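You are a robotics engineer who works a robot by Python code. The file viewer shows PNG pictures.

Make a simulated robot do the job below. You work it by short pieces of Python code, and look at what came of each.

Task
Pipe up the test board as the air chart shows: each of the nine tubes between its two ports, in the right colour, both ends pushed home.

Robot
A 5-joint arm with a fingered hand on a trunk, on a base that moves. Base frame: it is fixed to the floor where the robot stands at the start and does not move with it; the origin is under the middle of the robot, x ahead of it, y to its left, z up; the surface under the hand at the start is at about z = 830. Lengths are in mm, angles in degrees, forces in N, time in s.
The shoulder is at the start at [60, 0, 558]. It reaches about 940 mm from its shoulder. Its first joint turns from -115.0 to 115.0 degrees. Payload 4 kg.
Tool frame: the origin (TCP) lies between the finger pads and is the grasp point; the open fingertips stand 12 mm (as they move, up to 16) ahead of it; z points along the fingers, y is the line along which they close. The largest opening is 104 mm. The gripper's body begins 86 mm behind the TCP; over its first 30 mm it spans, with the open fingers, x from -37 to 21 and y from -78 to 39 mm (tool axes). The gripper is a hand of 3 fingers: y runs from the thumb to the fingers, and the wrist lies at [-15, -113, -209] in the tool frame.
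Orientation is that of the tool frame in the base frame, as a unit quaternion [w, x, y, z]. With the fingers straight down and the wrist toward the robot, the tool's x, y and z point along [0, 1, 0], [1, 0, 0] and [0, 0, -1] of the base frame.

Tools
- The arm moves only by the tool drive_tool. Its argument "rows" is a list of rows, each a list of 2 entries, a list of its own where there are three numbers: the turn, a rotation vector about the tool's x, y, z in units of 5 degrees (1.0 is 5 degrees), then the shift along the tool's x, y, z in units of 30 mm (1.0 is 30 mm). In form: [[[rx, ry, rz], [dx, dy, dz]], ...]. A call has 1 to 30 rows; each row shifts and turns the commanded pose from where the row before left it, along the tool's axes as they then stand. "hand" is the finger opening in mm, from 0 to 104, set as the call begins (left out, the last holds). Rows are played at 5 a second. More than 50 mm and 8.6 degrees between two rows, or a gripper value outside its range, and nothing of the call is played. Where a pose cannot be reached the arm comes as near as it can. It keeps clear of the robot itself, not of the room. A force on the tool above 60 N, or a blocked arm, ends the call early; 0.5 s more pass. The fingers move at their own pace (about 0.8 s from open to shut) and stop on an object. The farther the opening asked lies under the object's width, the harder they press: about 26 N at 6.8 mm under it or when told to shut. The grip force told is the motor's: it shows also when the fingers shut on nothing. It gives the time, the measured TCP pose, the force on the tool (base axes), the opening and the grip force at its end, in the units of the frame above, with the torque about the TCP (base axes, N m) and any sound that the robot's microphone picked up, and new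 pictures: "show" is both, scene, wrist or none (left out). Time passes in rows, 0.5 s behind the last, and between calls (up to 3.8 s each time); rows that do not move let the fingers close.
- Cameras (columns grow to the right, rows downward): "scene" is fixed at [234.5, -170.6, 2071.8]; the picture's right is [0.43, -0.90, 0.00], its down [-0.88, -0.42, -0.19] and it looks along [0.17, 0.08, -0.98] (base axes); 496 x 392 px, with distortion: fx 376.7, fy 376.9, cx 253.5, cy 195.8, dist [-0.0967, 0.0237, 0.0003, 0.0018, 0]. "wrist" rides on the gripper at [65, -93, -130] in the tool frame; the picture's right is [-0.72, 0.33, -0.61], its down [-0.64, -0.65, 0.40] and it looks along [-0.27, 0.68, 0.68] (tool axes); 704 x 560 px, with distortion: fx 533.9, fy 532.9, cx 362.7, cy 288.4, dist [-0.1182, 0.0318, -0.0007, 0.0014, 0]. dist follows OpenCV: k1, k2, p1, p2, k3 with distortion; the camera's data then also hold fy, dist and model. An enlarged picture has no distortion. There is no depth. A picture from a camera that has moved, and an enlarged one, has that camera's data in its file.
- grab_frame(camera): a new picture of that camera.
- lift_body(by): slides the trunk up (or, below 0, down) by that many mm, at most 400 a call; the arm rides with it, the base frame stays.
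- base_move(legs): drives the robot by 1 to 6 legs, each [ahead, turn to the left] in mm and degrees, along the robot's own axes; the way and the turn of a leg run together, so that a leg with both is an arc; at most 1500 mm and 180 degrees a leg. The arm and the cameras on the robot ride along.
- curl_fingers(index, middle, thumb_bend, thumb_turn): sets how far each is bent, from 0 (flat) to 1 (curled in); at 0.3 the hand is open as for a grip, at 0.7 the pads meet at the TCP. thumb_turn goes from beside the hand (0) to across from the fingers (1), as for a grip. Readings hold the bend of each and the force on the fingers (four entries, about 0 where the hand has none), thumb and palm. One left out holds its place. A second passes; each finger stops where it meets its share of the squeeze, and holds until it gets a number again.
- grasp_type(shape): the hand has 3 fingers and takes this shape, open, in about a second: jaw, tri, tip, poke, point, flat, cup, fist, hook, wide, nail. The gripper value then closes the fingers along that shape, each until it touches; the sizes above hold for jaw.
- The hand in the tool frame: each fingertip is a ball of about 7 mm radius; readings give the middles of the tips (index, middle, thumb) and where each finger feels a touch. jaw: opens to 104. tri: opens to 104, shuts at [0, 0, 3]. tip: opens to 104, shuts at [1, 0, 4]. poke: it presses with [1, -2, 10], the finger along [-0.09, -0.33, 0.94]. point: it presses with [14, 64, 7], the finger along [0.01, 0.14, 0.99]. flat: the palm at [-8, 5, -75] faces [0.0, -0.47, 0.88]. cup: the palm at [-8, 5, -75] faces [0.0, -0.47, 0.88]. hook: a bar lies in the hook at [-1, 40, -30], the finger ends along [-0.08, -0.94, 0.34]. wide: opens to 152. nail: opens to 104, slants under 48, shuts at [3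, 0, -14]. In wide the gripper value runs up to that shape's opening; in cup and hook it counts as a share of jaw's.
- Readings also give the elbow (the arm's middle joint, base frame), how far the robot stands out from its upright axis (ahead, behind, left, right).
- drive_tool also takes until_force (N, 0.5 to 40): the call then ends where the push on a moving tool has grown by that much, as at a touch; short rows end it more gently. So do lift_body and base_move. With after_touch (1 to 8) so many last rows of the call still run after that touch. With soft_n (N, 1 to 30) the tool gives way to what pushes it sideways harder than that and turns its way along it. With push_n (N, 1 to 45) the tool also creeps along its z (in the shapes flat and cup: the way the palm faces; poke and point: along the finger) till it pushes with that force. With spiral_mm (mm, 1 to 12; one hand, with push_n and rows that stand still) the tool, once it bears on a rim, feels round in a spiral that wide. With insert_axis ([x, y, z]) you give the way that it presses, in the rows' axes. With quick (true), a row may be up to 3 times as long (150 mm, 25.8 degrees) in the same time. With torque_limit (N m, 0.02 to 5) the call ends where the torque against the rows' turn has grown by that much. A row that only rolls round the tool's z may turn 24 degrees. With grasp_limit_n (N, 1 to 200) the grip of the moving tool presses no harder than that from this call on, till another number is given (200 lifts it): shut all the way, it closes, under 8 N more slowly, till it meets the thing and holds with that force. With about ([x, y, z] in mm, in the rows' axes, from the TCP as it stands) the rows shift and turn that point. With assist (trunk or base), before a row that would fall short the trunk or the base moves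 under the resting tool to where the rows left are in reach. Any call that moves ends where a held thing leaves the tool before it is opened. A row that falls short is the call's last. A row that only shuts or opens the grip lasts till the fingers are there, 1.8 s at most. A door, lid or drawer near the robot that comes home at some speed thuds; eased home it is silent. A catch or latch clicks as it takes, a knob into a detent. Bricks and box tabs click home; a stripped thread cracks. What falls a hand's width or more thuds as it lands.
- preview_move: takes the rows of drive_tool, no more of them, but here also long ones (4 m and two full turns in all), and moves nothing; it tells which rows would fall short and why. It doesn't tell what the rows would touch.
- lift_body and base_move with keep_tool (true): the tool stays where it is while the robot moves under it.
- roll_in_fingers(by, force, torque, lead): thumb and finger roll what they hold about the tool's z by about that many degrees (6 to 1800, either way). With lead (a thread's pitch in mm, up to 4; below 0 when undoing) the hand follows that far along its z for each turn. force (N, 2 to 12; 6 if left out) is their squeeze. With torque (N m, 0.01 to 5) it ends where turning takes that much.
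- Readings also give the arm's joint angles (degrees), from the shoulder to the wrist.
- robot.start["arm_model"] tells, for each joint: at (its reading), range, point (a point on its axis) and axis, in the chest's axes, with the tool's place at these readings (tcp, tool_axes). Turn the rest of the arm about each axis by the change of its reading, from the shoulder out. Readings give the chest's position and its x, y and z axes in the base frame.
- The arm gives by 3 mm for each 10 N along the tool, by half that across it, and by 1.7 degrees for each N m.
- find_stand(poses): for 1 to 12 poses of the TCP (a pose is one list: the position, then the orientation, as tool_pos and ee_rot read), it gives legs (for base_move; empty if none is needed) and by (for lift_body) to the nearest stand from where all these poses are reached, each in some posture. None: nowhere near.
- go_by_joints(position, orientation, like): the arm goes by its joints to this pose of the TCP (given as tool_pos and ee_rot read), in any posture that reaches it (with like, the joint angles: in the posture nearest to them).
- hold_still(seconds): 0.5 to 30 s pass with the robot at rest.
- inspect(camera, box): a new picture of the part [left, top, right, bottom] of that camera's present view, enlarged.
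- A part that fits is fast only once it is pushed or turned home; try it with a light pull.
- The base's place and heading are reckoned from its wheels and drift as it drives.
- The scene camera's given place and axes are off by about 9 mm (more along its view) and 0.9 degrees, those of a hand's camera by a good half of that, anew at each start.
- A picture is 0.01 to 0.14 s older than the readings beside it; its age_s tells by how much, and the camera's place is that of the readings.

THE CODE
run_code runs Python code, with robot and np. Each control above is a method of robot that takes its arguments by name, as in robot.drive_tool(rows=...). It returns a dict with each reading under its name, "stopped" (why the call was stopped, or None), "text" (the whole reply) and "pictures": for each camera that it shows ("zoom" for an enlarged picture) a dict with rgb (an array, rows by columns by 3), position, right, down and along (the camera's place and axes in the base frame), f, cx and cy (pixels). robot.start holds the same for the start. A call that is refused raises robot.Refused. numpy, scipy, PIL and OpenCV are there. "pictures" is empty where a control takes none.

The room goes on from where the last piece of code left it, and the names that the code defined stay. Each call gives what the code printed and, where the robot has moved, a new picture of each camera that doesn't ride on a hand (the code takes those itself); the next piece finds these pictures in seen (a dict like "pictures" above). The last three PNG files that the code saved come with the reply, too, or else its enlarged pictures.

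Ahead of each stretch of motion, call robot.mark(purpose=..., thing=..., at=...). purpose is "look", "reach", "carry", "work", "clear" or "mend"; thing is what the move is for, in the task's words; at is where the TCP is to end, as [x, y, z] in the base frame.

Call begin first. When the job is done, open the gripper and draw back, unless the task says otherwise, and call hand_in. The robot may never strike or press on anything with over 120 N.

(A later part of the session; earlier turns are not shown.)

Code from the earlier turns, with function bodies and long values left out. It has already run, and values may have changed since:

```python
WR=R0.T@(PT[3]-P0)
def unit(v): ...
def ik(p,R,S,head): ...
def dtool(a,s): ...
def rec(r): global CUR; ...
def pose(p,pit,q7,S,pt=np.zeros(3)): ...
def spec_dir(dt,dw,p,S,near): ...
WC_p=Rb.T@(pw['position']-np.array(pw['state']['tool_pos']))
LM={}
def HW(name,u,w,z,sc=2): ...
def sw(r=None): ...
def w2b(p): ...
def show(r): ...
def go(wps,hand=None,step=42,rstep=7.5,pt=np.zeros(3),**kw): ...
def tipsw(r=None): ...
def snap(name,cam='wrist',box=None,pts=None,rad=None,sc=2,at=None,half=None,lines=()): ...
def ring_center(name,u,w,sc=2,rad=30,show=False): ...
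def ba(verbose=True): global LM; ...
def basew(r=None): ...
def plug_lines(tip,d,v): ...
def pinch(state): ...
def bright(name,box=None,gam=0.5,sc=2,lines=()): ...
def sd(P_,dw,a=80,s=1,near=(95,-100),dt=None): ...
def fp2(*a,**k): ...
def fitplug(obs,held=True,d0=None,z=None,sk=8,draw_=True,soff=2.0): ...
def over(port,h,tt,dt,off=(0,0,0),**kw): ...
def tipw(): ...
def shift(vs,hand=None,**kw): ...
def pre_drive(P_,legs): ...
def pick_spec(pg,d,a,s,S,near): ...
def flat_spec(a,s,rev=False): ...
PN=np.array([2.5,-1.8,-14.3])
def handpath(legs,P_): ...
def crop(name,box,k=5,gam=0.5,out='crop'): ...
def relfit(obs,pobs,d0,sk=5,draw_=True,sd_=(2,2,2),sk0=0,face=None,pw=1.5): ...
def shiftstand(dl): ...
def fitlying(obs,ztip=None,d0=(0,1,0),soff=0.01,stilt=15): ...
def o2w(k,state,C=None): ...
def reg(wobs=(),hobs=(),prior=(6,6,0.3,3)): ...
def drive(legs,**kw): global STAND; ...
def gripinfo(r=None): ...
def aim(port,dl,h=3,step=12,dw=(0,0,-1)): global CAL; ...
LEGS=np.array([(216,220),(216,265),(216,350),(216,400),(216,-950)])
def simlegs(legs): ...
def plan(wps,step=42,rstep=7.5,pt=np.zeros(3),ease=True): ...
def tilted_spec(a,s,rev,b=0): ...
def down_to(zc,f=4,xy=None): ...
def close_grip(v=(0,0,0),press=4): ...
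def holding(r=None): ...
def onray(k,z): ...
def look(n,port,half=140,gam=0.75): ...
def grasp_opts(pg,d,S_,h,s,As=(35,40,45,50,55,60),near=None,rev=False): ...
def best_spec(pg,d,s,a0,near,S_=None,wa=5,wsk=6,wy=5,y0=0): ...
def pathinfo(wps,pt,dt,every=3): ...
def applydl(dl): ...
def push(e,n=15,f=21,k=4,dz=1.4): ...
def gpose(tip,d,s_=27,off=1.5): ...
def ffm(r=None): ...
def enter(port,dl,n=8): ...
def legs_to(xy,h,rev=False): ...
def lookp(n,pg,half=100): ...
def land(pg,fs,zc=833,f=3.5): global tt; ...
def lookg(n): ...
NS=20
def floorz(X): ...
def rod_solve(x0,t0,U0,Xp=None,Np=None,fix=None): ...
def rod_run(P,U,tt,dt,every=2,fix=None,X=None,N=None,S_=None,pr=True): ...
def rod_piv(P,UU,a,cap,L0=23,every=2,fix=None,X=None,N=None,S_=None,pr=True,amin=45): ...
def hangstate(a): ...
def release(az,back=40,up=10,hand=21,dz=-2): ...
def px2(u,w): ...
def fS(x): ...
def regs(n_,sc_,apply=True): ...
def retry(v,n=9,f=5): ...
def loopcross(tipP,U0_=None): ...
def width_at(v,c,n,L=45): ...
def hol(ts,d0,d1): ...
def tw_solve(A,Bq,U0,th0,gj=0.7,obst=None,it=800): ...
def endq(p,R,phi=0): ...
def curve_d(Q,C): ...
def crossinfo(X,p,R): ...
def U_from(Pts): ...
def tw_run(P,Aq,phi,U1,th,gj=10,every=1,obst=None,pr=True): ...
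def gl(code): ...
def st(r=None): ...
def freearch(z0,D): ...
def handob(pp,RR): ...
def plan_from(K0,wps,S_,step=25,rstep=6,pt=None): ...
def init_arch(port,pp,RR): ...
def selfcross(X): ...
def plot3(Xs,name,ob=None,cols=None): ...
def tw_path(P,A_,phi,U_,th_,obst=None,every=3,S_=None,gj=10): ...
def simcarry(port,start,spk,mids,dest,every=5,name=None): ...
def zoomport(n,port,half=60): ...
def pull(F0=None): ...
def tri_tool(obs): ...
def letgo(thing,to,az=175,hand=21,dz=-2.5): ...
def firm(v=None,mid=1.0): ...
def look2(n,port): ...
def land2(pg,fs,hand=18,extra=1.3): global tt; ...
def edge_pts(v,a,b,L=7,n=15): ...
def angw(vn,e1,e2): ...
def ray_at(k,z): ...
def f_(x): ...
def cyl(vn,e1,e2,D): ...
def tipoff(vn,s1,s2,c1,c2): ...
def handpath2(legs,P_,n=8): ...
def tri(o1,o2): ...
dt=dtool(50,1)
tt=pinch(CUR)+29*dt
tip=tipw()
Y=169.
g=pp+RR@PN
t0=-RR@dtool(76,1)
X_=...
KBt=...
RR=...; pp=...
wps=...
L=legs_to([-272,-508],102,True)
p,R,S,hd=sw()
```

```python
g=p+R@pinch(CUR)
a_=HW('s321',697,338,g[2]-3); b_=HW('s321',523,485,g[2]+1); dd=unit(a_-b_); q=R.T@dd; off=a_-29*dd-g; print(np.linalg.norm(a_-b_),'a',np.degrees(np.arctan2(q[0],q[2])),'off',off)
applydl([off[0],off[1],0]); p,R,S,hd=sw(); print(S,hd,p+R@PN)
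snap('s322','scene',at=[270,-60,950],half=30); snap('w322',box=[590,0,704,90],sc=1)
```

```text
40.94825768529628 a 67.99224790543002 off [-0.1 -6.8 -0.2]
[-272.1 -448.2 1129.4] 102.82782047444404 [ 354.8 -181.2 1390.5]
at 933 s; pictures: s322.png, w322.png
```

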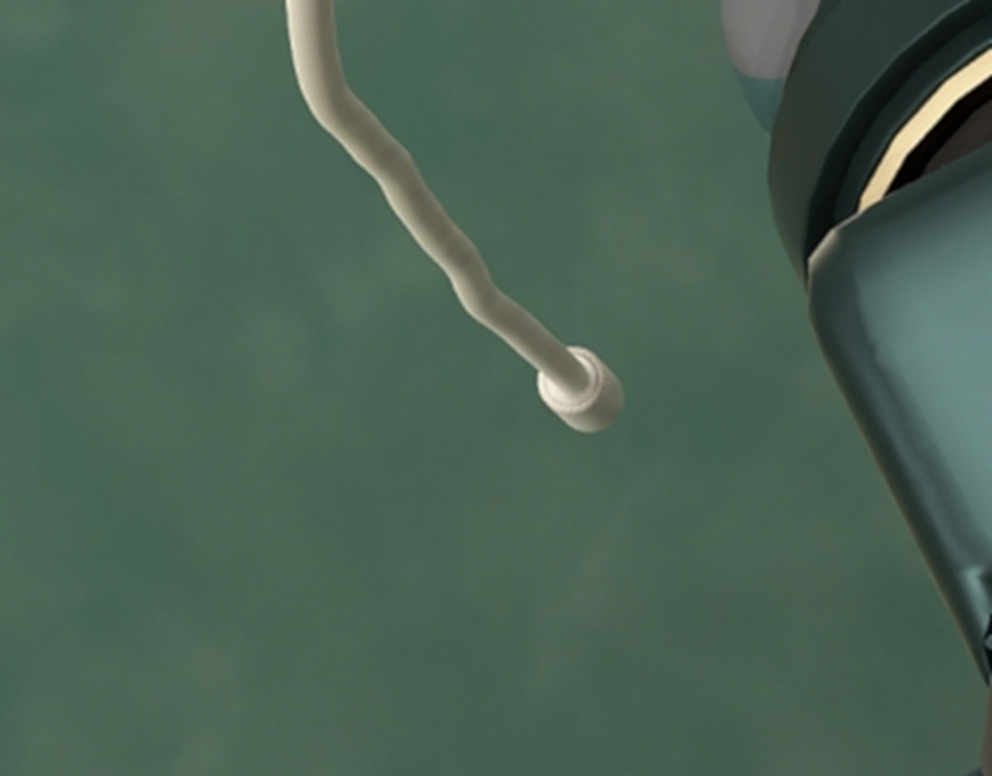

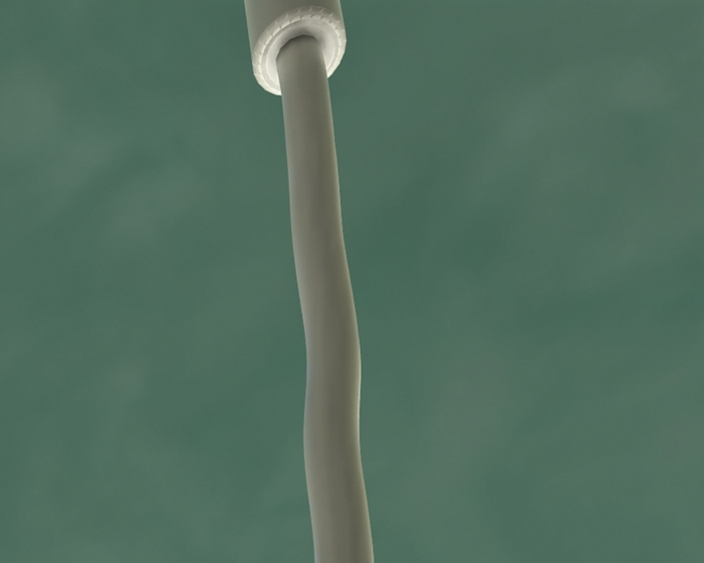

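```python
E=tri(('s322',570,380,2),('w322',300,50,1)); g=p+R@PN; print(E)
sh=np.array([275,-62])-E[:2]; k=g[:2]+sh; print(sh,k)
dt=dtool(69,1); tt=pinch(CUR)+29*dt
w=sd(LM['B1']+[-2,2,23],(0,0,-1),dt=dt,near=(105,-77)); hov=(w[0]+[0,0,29],w[1],w[2]); print(hov)
wps=[([k[0],k[1],1345],118,-167),([k[0]-4,k[1]-8,1280],112,-161),([325,-222,1222],107,-153),([268,-298,1160],103,-138),([250,-380,1060],103,-110),([274,-435,978],105,-86),([325,-447,955],106,-79),hov]
P=plan(wps,step=30,rstep=6.5,pt=PN)
UU,X,N=hangstate(68)
AR=np.array([[281,-242.5,z] for z in range(885,980,8)]+[[283,-248,990],[287,-260,1010],[295,-285,1030],[305,-320,1043],[320,-360,1048],[335,-400,1045],[350,-440,1032],[360,-465,1015],[368,-490,995]])
for i,(pp,RR) in enumerate(P):
    UU,X,N,a=rod_piv([(pp,RR)],UU,69,50,X=X,N=N,pr=False)
    if i%2==1 or i==len(P)-1:
        H=handob(pp,RR); j=np.argmin(abs(X[:,1]+243))
        print(np.round(pp+RR@PN),np.round(ik(pp,RR,S,hd)[0]),'hand gap %.0f'%(np.linalg.norm(H[:,None,:3]-AR,axis=2)-H[:,3:]-3).min(),'tube at KB',np.round(X[j]),'end',np.round(X[-1]))
```

```text
[265.9 -81.  986.4]
[ 9.1 19. ] [ 363.9 -162.2]
(array([ 367.8, -447.4,  951. ]), np.float64(106.63079194987766), np.float64(-76.99185029924988))
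[ 364. -162. 1347.] [  77.   17.   81.   20. -167.] hand gap 278 tube at KB [ 341. -133. 1348.] end [266. -47. 927.]
[ 361. -169. 1287.] [  77.   17.   94.    2. -162.] hand gap 220 tube at KB [ 338. -139. 1290.] end [264. -49. 871.]
[ 341. -199. 1242.] [  78.   15.  107.  -13. -156.] hand gap 170 tube at KB [ 320. -169. 1248.] end [243. -69. 834.]
[ 312. -238. 1208.] [  80.   12.  118.  -24. -150.] hand gap 131 tube at KB [ 293. -207. 1218.] end [230. -58. 833.]
[ 279. -277. 1178.] [  83.   10.  129.  -35. -143.] hand gap 107 tube at KB [ 262. -247. 1193.] end [230. -58. 833.]
[ 262. -317. 1140.] [  86.   11.  135.  -43. -133.] hand gap 80 tube at KB [ 228. -248. 1164.] end [230. -57. 833.]
[ 253. -351. 1098.] [  89.   15.  138.  -50. -121.] hand gap 58 tube at KB [ 210. -245. 1129.] end [230. -57. 833.]
[ 250. -382. 1057.] [  92.   20.  140.  -57. -109.] hand gap 57 tube at KB [ 207. -241. 1089.] end [230. -56. 833.]
[ 256. -410. 1017.] [ 95.  27. 138. -61. -98.] hand gap 66 tube at KB [ 224. -236. 1042.] end [230. -55. 833.]
[ 274. -435.  978.] [ 99.  34. 133. -62. -86.] hand gap 71 tube at KB [ 249. -249.  998.] end [230. -56. 833.]
[ 326. -447.  955.] [100.  40. 122. -56. -79.] hand gap 54 tube at KB [ 274. -235.  956.] end [233. -69. 833.]
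[ 368. -447.  951.] [101.  44. 114. -51. -77.] hand gap 34 tube at KB [ 295. -243.  955.] end [237. -82. 833.]
at 933 s; pictures: none, as the robot has not moved
```

```python
k=k+[8,-8]
wps=[([k[0],k[1],1345],119,-167),([k[0]-1,k[1]-5,1280],114,-163),([k[0]-10,k[1]-28,1235],109,-157),([322,-245,1200],105,-148),([270,-305,1155],103,-136),([250,-380,1060],103,-110),([274,-435,978],105,-86),([325,-447,955],106,-79),hov]
r=go(wps,pt=PN,step=28,rstep=6.5); gripinfo()
look(323,'B1'); snap('w323a',sc=2,pts=np.array([LM[k_] for k_ in ['B1','B2','B3','B4','A1','A2','A3','P']]),rad=6.2)
```

```text
t 938.2 stop None | p [ 380.1 -455.   947.4] spec [106.8 -77.3] F [-1.2  0.7 -0.5] M [-9.  5. 20.] gap 4.8 grip 21.3 ff [21.3, 0.1, 0.0, 0.0, 21.3, 0.0]
   > touch: [[2.0, 5.3, -12.0], -, [2.0, -5.1, -10.3]]
   > joints allow a turn about the tool's z of: [0.0, -30.0]
938.2 gap 4.8 grip 21.3 ff 21.3 21.3 balls 20.4 touch-centre [-0.1 -0.1  3.8]
at 938 s; pictures: scene, w323b.png, s323.png, w323a.png
```

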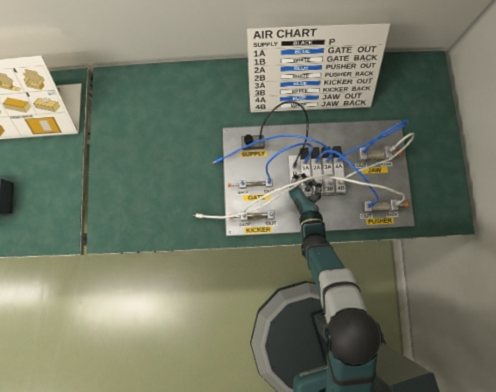

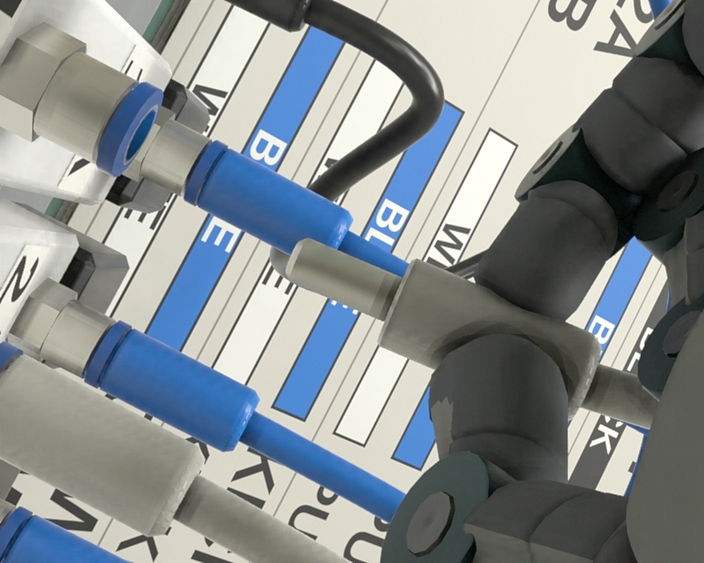

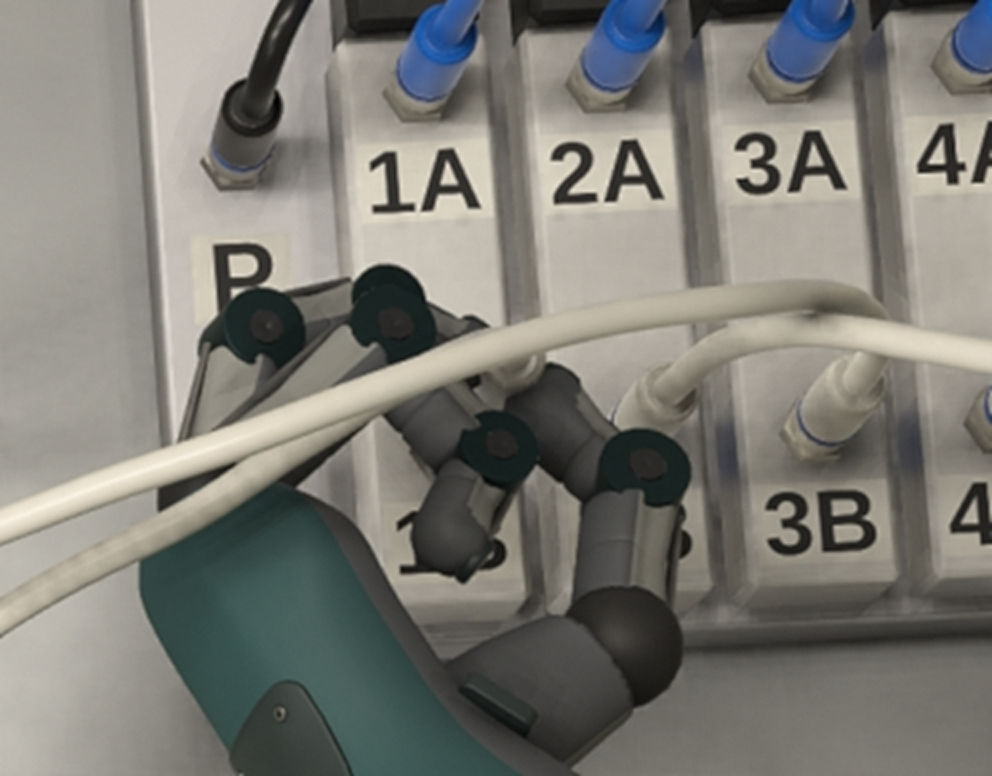

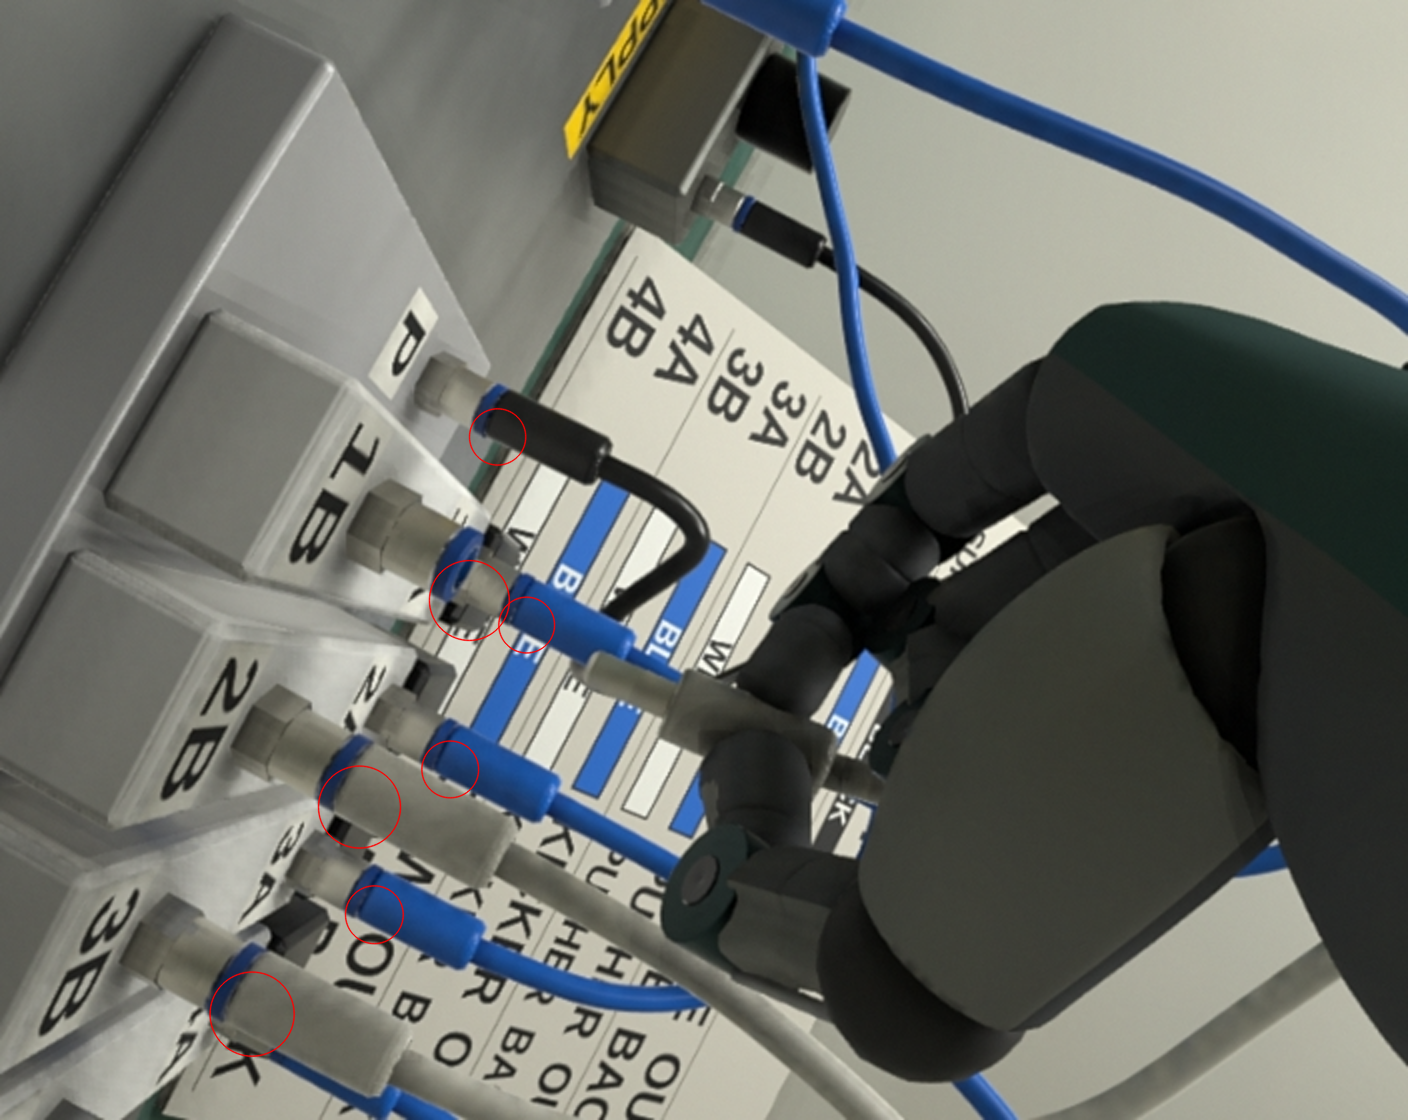

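```python
reg([('w323a',k_,u,w,2) for k_,u,w in [('B1',467,567),('B2',353,774),('B3',245,983),('A1',524,603),('A2',446,747),('A3',369,892),('P',495,412)]],prior=(8,8,0.4,4))
p,R,S,hd=sw(); snap('w324',at=p+R@PN+R@dtool(68,1)*12,half=66,sc=None); bright('w324',sc=1,gam=0.7); snap('s324','scene',at=[290,-170,880],half=50)
```

```text
reg: hand moved by [ 1.5 -4.3  2.7] stand [-4.6  3.1 -0.1  0.9] res [-0.5 -0.   0.2  0.1  0.1  0.1 -0.1 -0.4  0.2 -0.1  0.3  0.1 -0.1  0.1]
at 938 s; pictures: w324b.png, s324.png
```

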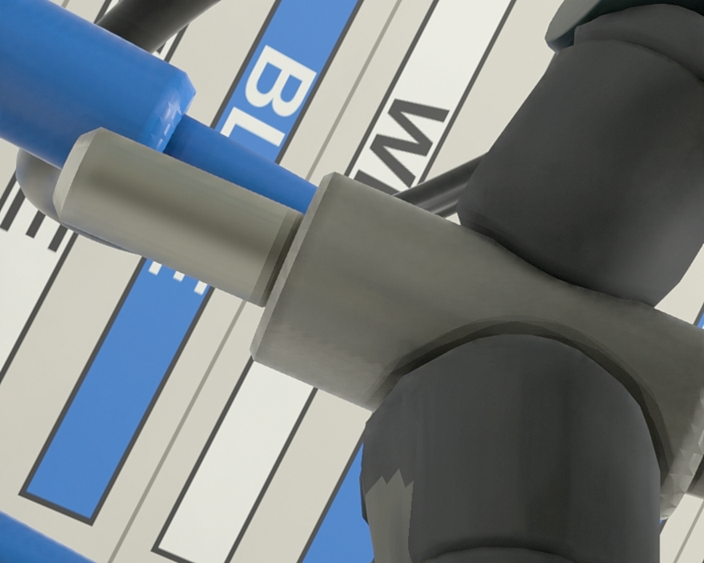

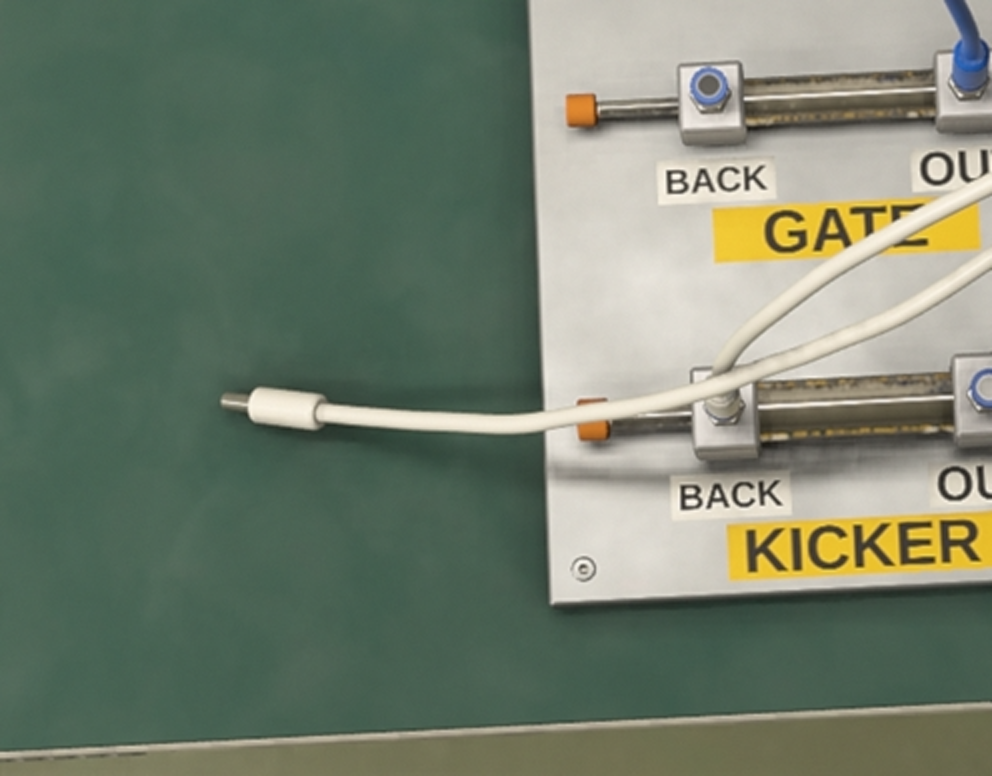

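```python
obs=[('w324',0,66,171,1),('w324',14,285,262,1),('w323',40,585,377,1),('s323',40,513,361,2)]
pobs=[('w323','B1',138,133,1)]
tt,dt,dl=relfit(obs,pobs,dtool(68,1),sd_=(1,1,1),face=(14,0,1.5),draw_=False)
r=aim('B1',dl,3.5); look2(325,'B1'); zoomport(326,'B1')
```

```text
fit cost 2.5 tip-port [ 0.5 -5.1 24.4] sd [1.  0.2 0.3] d [   3.   -9. -100.] tilt 5.4 hand shift [-1.  -0.   0.2] scale 0.997
  in tool: tip [29.2 -2.2 -0.8] a 64.5 skew -2.8 pinch from tip 29.1 axis-pinch [ 1.  -0.9 -2.1] face -0.8
t 939.3 stop None | p [ 380.4 -456.4  928.6] spec [108.2 -71.6] F [-0.5  0.5 -0.4] M [-27.  -8. -10.] gap 4.8 grip 21.1 ff [21.3, 0.0, 0.0, 0.1, 21.4, 0.1]
   > touch: [[2.0, 5.8, -11.4], -, [1.7, -5.1, -11.1]]
   > joints allow a turn about the tool's z of: [0.0, 0.0]
tip-port [-0.3  0.6  3.5] port px [195.3 212.8]
at 939 s; pictures: scene, w325b.png, s325.png, w326b.png
```

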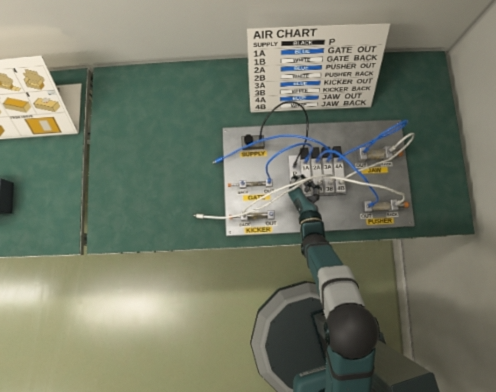

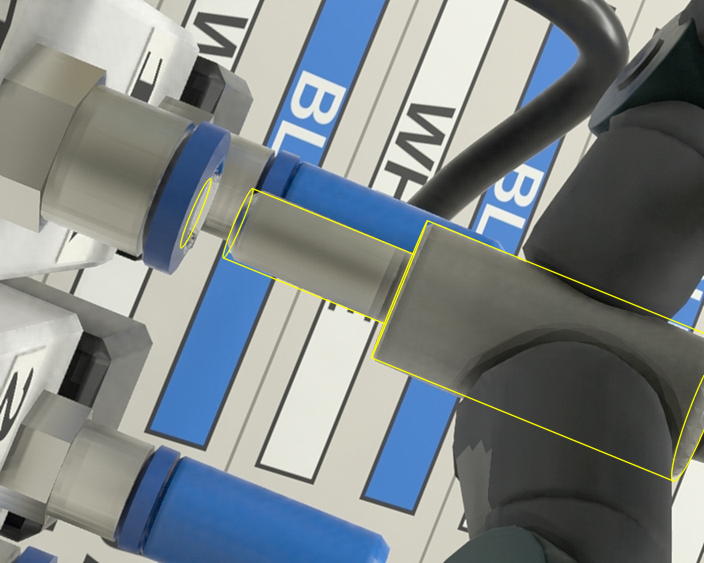

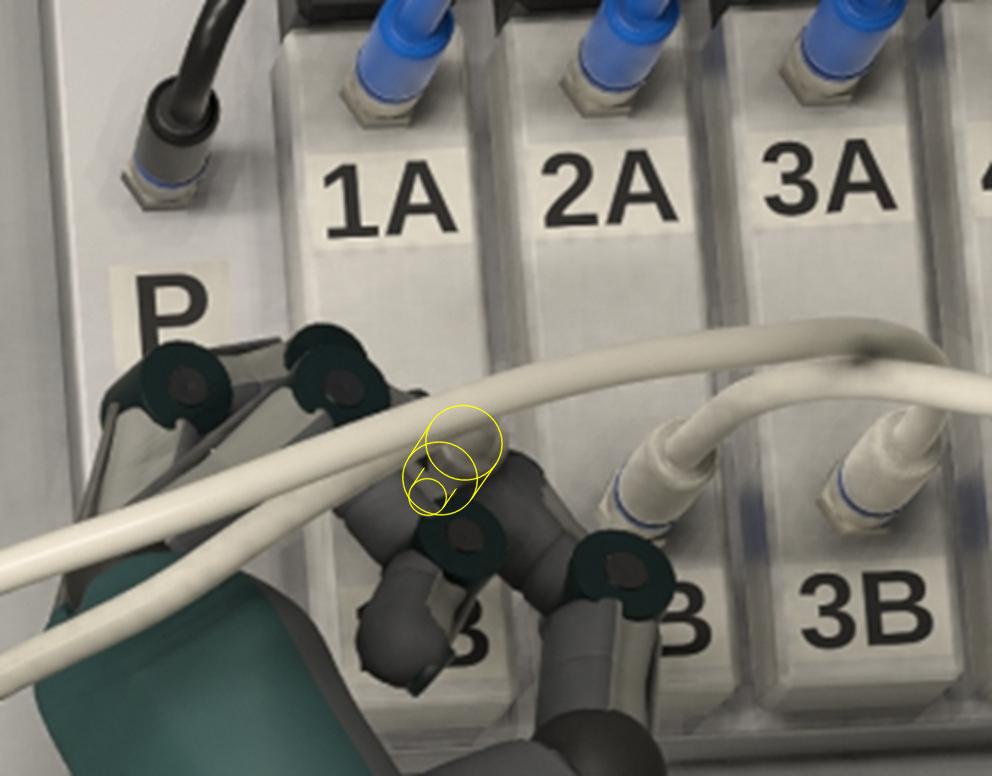

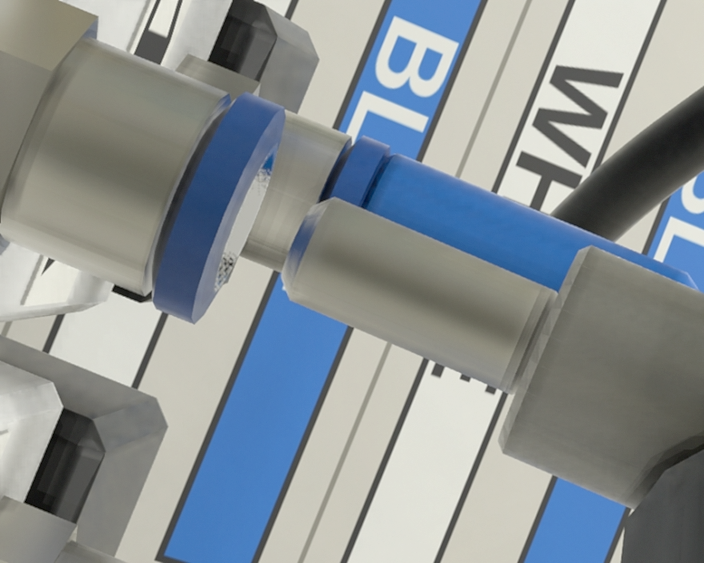

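```python
e=tipoff('w326',((338,199),(385,218)),((296,304),(345,324)),((247,94),(280,108)),((158,310),(189,322)))
obs=[('w326',0,298,245,1),('w326',14,537,346,1),('w325',None,500,323,1),('s325',40,468,441,2)]
pobs=[('w326','B1',238,216,1)]
tt_,dt_,dl=relfit(obs,pobs,dt,sd_=(1.5,1.5,1.5),face=(14,-0.5,1.5),draw_=False)
```

```text
stem-collar [ 1.  -0.2  7. ] depth 1.0 lateral(left) -0.2 (np.int64(15), np.int64(15)) (np.int64(15), np.int64(15))
fit cost 5.6 tip-port [-0.  -0.3  3.6] sd [1.  0.1 0.2] d [   0.   -1. -100.] tilt 0.4 hand shift [-1.2 -0.8  0.1] scale 1.000
  in tool: tip [28.7 -1.4  0.3] a 64.2 skew -3.0 pinch from tip 29.3 axis-pinch [ 0.5 -0.2 -1.1] face -0.9
at 939 s; pictures: none, as the robot has not moved
```

```python
tt,dt=tt_,dt_; dl=dl+np.array([0.5,0,0])
r=enter('B1',dl,n=8); zoomport(327,'B1')
```

```text
[-0.5  0.3 -3.6]
t 941.1 stop stopped in row 7: the force on the tool changed by as much as was asked; the commanded pose now lies on the row's line, as far along as the tool got | p [ 377.5 -456.4  924.6] spec [108.2 -71.6] F [-1.2 -1.2  0.1] M [-31.   6. -20.] gap 4.8 grip 21.0 ff [20.7, 0.0, 0.1, 0.0, 21.8, 0.1]
   > touch: [[3.0, 6.1, -11.2], -, [3.0, -5.7, -11.6]]
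   > joints allow a turn about the tool's z of: [0.0, 0.0]
   > stopped in row 7: the force on the tool changed by as much as was asked; the commanded pose now lies on the row's line, as far along as the tool got
941.1 gap 4.8 grip 21.0 ff 20.7 21.8 balls 20.4 touch-centre [ 0.9 -0.1  3.6]
tip [-1.8  0.6 -0.5] pinch [-1.3  0.3 27.8]
at 941 s; pictures: scene, w327b.png
```

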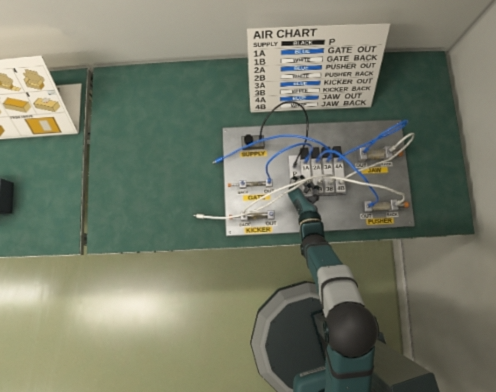

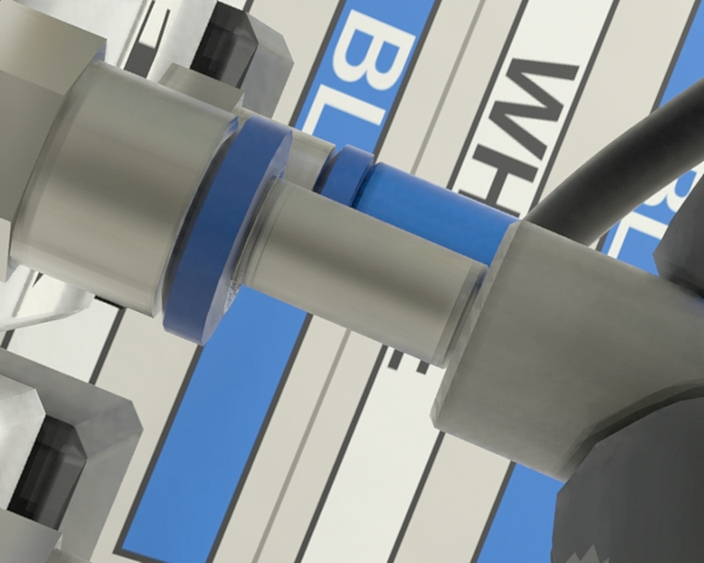

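```python
r=push([0.5,-0.5],n=6,f=9,dz=1.3,k=2); print(tipw()-LM['B1']); zoomport(328,'B1')
```

```text
t 942.7 stop None | p [ 378.  -456.6  918.4] spec [108.2 -71.6] F [-3.1 -0.5  4.3] M [-16.  54. -10.] gap 4.8 grip 22.0 ff [21.6, 0.0, 0.0, 0.0, 22.3, 0.1]
   > touch: [[2.3, 6.0, -11.4], -, [4.2, -5.2, -10.6]]
   > joints allow a turn about the tool's z of: [0.0, 0.0]
942.7 gap 4.8 grip 22.0 ff 21.6 22.3 balls 21.2 touch-centre [1.6 0.5 4.1]
[-1.3  0.3 -6.7]
at 943 s; pictures: scene, w328b.png
```

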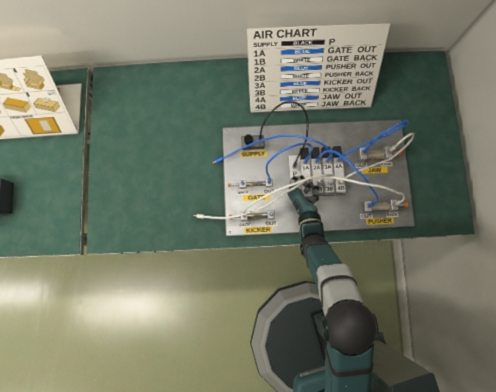

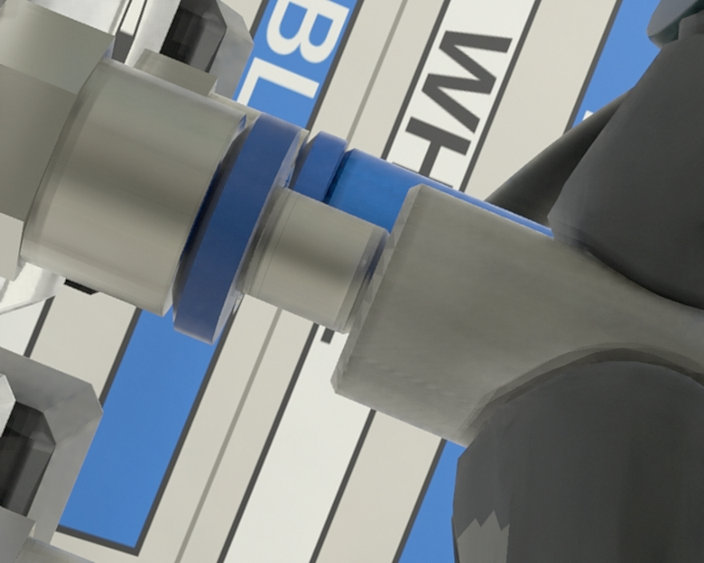

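```python
r=push([-1.3,-0.3],n=11,f=18); print(tipw()-LM['B1']); zoomport(329,'B1')
```

```text
t 945.2 stop None | p [ 377.8 -456.5  908. ] spec [107.9 -71.5] F [-0.5 -1.8 17.8] M [ 89. 122.  10.] gap 5.0 grip 24.2 ff [24.6, 0.1, 0.0, 0.0, 24.0, 0.1]
   > touch: [[1.6, 6.6, -11.5], -, [2.2, -4.5, -10.7]]
   > joints allow a turn about the tool's z of: [0.0, 0.0]
   > heard: snap
945.2 gap 5.0 grip 24.2 ff 24.6 24.0 balls 20.2 touch-centre [1.6 0.5 3.8]
[ -1.4   0.5 -17.1]
at 945 s; pictures: scene, w329b.png
```

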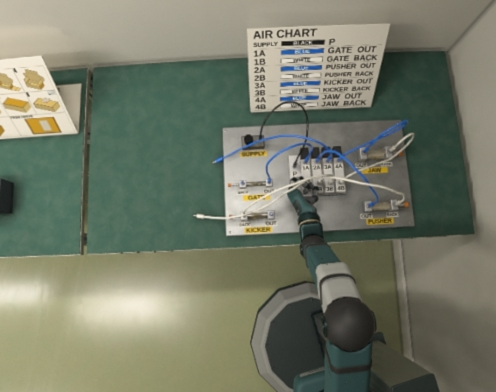

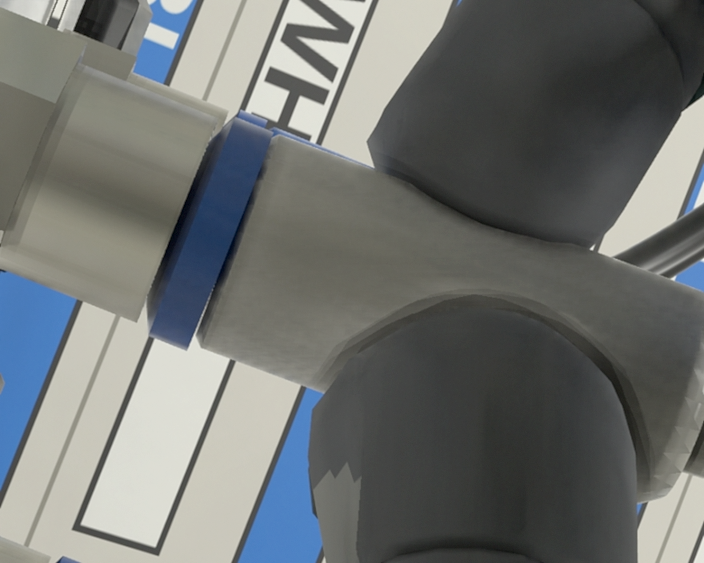

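```python
r=pull(F0=16); gripinfo(); zoomport(330,'B1'); snap('s330','scene',at=[290,-95,845],half=20)
```

```text
t 946.3 stop None | p [ 378.7 -456.3  911.8] spec [108.3 -71.6] F [ 1.1  1.2 -4.5] M [-117.  -27.   10.] gap 4.7 grip 21.8 ff [21.2, 0.0, 0.0, 0.0, 22.2, 0.0]
   > mean force: [0.64, -0.3, -3.53]
   > touch: [[1.7, 5.9, -12.0], -, [3.7, -3.7, -11.8]]
   > joints allow a turn about the tool's z of: [0.0, 0.0]
946.3 gap 4.7 grip 21.8 ff 21.2 22.2 balls 21.0 touch-centre [1.1 1.1 2.8]
at 946 s; pictures: scene, w330b.png, s330.png
```

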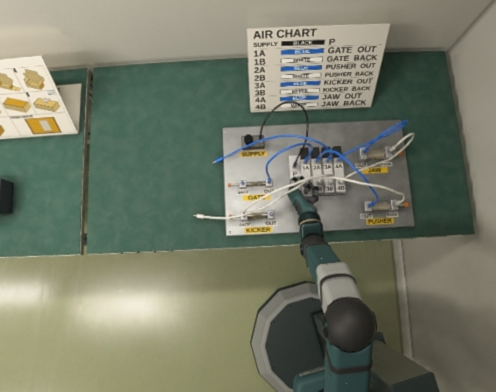

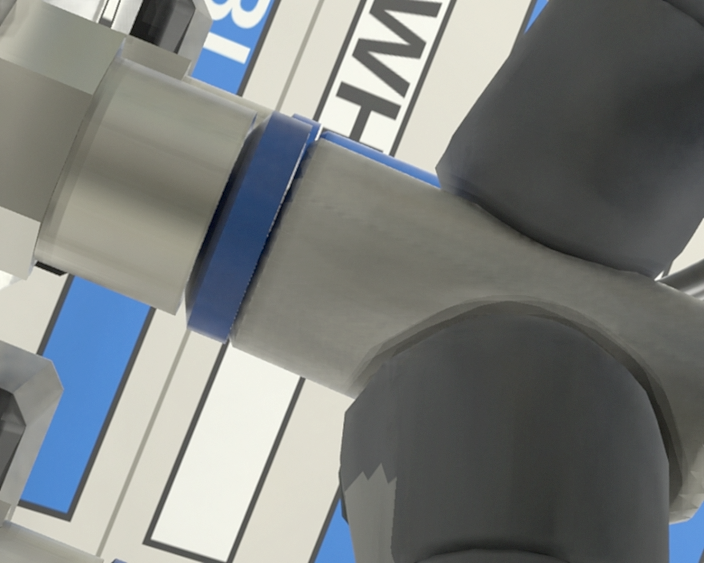

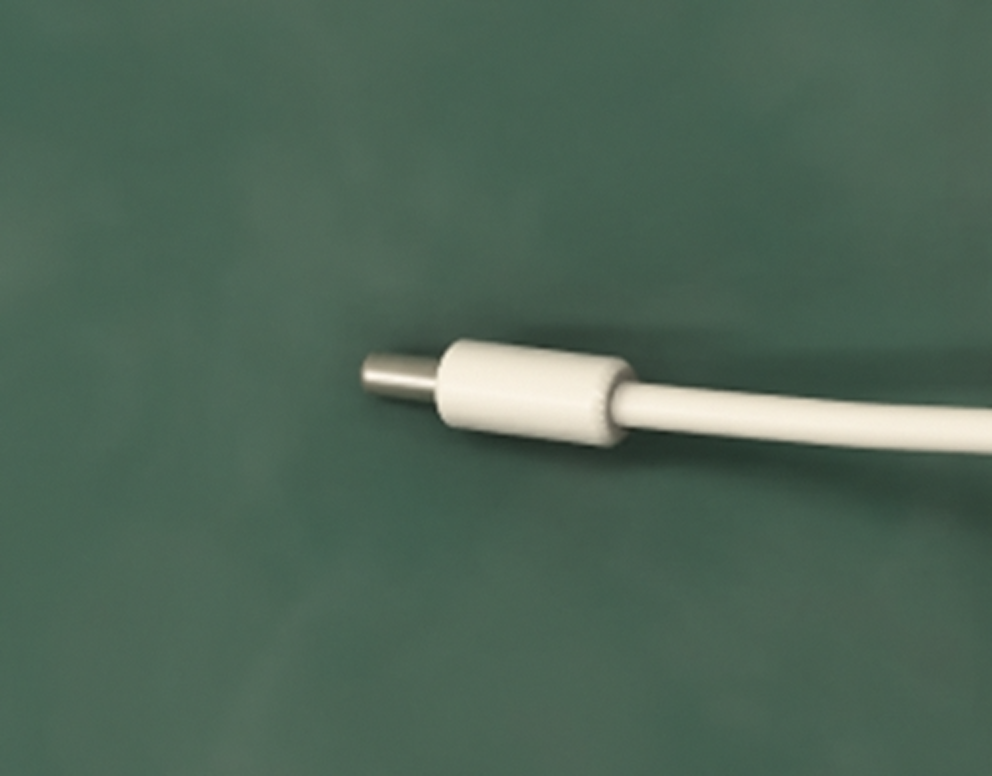

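```python
tip,d=fitlying([('s330',0,368,373,2),('s330',14,455,384,2),('s330',40,622,403,2)],ztip=831,d0=(0.1,0.9,-0.4),stilt=40)
S=sw()[2]; hd=sw()[3]; df=unit(d*[1,1,0]); pg=np.r_[(tip-26*df)[:2],838.]; print(pg)
for f in [(135,36),(134.5,43),(134,48),(133,52),(131,48)]:
    pp,RR=pose(pg,*f,S,PN); q=RR.T@df
    print(f,'a %.0f skew %.0f ytilt %.1f y az %.0f'%(np.degrees(np.arctan2(q[0],q[2])),np.degrees(np.arcsin(q[1])),np.degrees(np.arcsin(RR[2,1])),np.degrees(np.arctan2(RR[1,1],RR[0,1]))),ik(pp,RR,S,hd)[0],'cam',np.round(pp+RR@WC_p),'wr',np.round(pp+RR@WR),'palm',np.round(handob(pp,RR)[[15,16,17,18],:3]).tolist())
```

```text
cost 0.3 tip [293.8 -75.7 834. ] az 78.1 elev -20.4 centre [ 288.5 -100.5  843.4] woff [ 0. -0.  0.]
[ 288.4 -101.1  838. ]
(135, 36) a 65 skew 13 ytilt 1.8 y az 1 [ 73.5  55.6  94.2 -14.8  36. ] cam [194. -95. 969.] wr [ 174. -201. 1004.] palm [[301.0, -143.0, 913.0], [274.0, -148.0, 919.0], [250.0, -158.0, 933.0], [228.0, -170.0, 954.0]]
(134.5, 43) a 61 skew 8 ytilt -0.3 y az -4 [ 73.6  55.7  95.  -16.2  43. ] cam [199. -97. 973.] wr [ 171. -204. 1000.] palm [[299.0, -150.0, 909.0], [272.0, -153.0, 916.0], [249.0, -162.0, 930.0], [226.0, -174.0, 951.0]]
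(134, 48) a 58 skew 5 ytilt -1.9 y az -7 [ 73.7  55.9  95.6 -17.5  48. ] cam [ 202. -100.  975.] wr [ 168. -206.  997.] palm [[298.0, -155.0, 906.0], [271.0, -157.0, 913.0], [247.0, -164.0, 927.0], [224.0, -177.0, 948.0]]
(133, 52) a 55 skew 2 ytilt -2.9 y az -10 [ 73.7  56.1  96.3 -19.4  52. ] cam [ 203. -103.  976.] wr [ 164. -208.  993.] palm [[296.0, -159.0, 903.0], [268.0, -160.0, 910.0], [245.0, -167.0, 924.0], [221.0, -179.0, 944.0]]
(131, 48) a 56 skew 5 ytilt 0.5 y az -7 [ 73.7  56.3  97.  -22.3  48. ] cam [ 196. -103.  971.] wr [ 161. -210.  989.] palm [[295.0, -157.0, 905.0], [267.0, -159.0, 911.0], [243.0, -167.0, 923.0], [219.0, -179.0, 943.0]]
at 946 s; pictures: none, as the robot has not moved
```

```python
fs=(131.5,49.); p,R,S,hd=sw(); tt=PN.copy(); hb=-unit(np.r_[R[:2,2],0]); z_=np.array([0,0,-1.5])
robot.mark(purpose='clear',thing='white tube at 1B',at=w2b(p+[-60,15,10]))
r=shift([z_*0.7,z_,z_+hb*1,z_+hb*8+[0,0,1],z_+hb*18+[-5,0,4],z_+hb*22+[-30,0,9]],hand=19)
robot.mark(purpose='reach',thing='free plug of the white 1B tube',at=w2b(pg))
wps=[([250,-420,928],111,-68),([202,-340,948],118,-45),([208,-225,950],125,-5),([262,-125,912],130,36),(pg+[0,0,44],*fs)]
TB=np.array([[365,-440,975],[350,-410,998],[325,-365,998],[305,-320,980],[288,-280,960],[275,-243,938],[272,-200,905],[276,-160,878],[283,-125,855]])
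for pp,RR in plan(wps,pt=PN)[1::2]:
    H=handob(pp,RR); print(np.round(pp+RR@PN),'gaps',[round((np.linalg.norm(H[:,None,:3]-A_,axis=2)-H[:,3:]-3).min()) for A_ in (AR,TB)])
r=go(wps,pt=PN,hand=17.5); lookp(331,pg,half=115)
```

```text
t 948.0 stop None | p [ 330.5 -443.1  920.1] spec [108.1 -71.4] F [ 0.4  0.5 -0.4] M [-5. -9. 20.] gap 19.5 grip 0.0 ff [0.1, 0.0, 0.0, 0.1, 0.0, 0.0]
   > joints allow a turn about the tool's z of: [0.0, 0.0]
[ 255. -423.  927.] gaps [100, 72]
[ 211. -372.  942.] gaps [99, 82]
[ 202. -322.  949.] gaps [76, 69]
[ 204. -275.  950.] gaps [54, 58]
[ 207. -232.  950.] gaps [49, 54]
[ 218. -190.  945.] gaps [47, 53]
[ 241. -152.  929.] gaps [48, 42]
[ 267. -120.  907.] gaps [49, 33]
[ 288. -101.  882.] gaps [53, 26]
t 952.1 stop None | p [291.4 -95.4 867.7] spec [131.7  49. ] F [ 0.2 -0.9  0.2] M [-18. -13.   0.] gap 18.6 grip 0.0 ff [0.0, 0.1, 0.1, 0.1, 0.0, 0.0]
   > joints allow a turn about the tool's z of: [0.0, 0.0]
at 952 s; pictures: scene, w331b.png, s331.png
```

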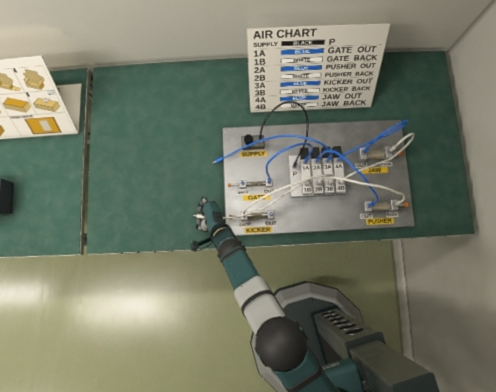

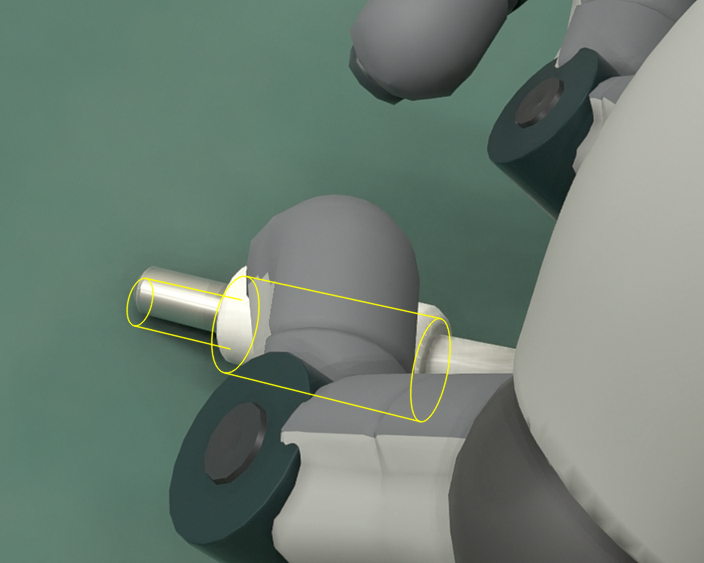

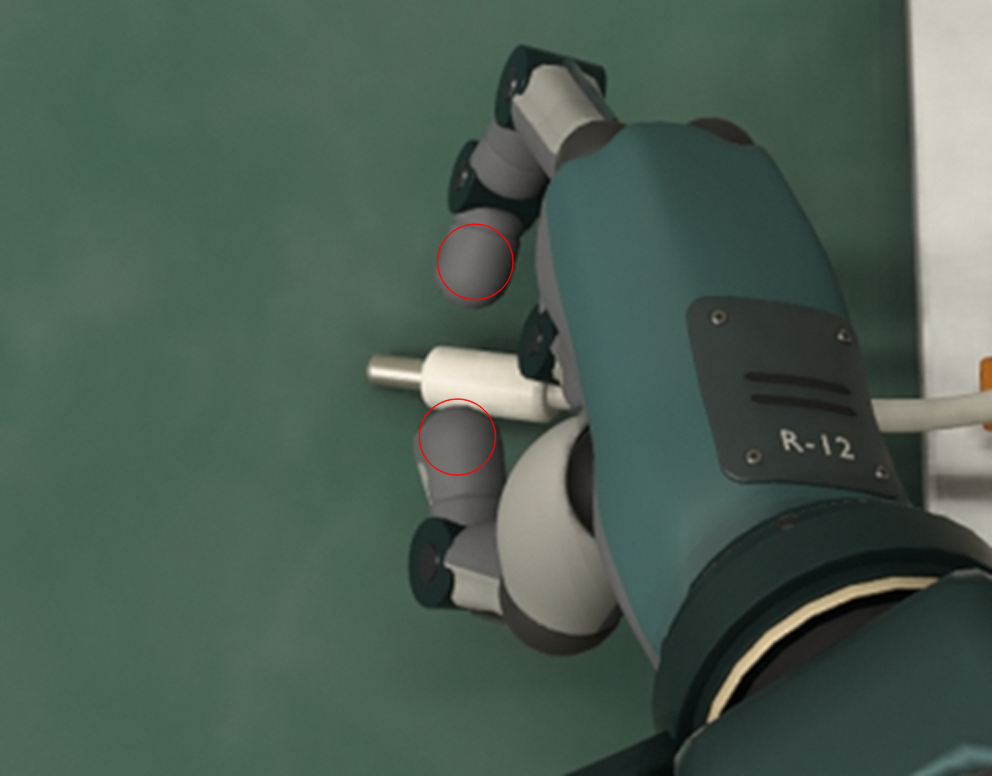

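```python
reg([('w331',tip,141,291,1)],[('s331',0,474,271),('s331',2,456,443)],prior=(6,6,0.01,2))
pg=np.r_[(tip-26*df)[:2],838.]+[-2.2,0,0]; tt=PN.copy(); print(pg,tipw())
r=go([([pg[0],pg[1],866],*fs),([pg[0],pg[1],850],*fs)],pt=PN,step=10)
r=down_to(833,f=3.5,xy=pg); print(tipw(),tipsw()[[0,2]]); lookp(332,pg,half=100)
```

```text
reg: hand moved by [-1.5  0.1 -0.1] stand [-7.7  2.4 -0.1  1.2] res [ 0.4  0.1  0.2 -0.6  0.2  0.5]
[ 286.2 -101.1  838. ] [ 287.5 -101.   880.9]
t 953.4 stop None | p [288.3 -96.  837.8] spec [131.7  49. ] F [ 0.1 -0.2  0.5] M [ -1. -22. -30.] gap 18.6 grip 0.1 ff [0.0, 0.0, 0.1, 0.0, 0.1, 0.0]
   > joints allow a turn about the tool's z of: [0.0, 0.0]
t 955.1 stop stopped in row 6: the force on the tool changed by as much as was asked; the commanded pose now lies on the row's line, as far along as the tool got | p [289.  -96.  825.9] spec [131.5  48.7] F [-0.3  0.1  0.9] M [-42. -57. -20.] gap 17.3 grip 0.1 ff [1.0, 0.3, 0.0, 0.0, 0.0, 0.0]
   > touch: [[-3.2, 18.6, -8.1], [-7.0, 9.3, -24.7], -]
   > joints allow a turn about the tool's z of: [0.0, 0.0]
   > stopped in row 6: the force on the tool changed by as much as was asked; the commanded pose now lies on the row's line, as far along as the tool got
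[ 286.4 -101.7  839.1] [[ 304.1 -104.1  839.3]
 [ 272.4  -99.7  840.5]]
at 955 s; pictures: scene, w332b.png, s332.png
```

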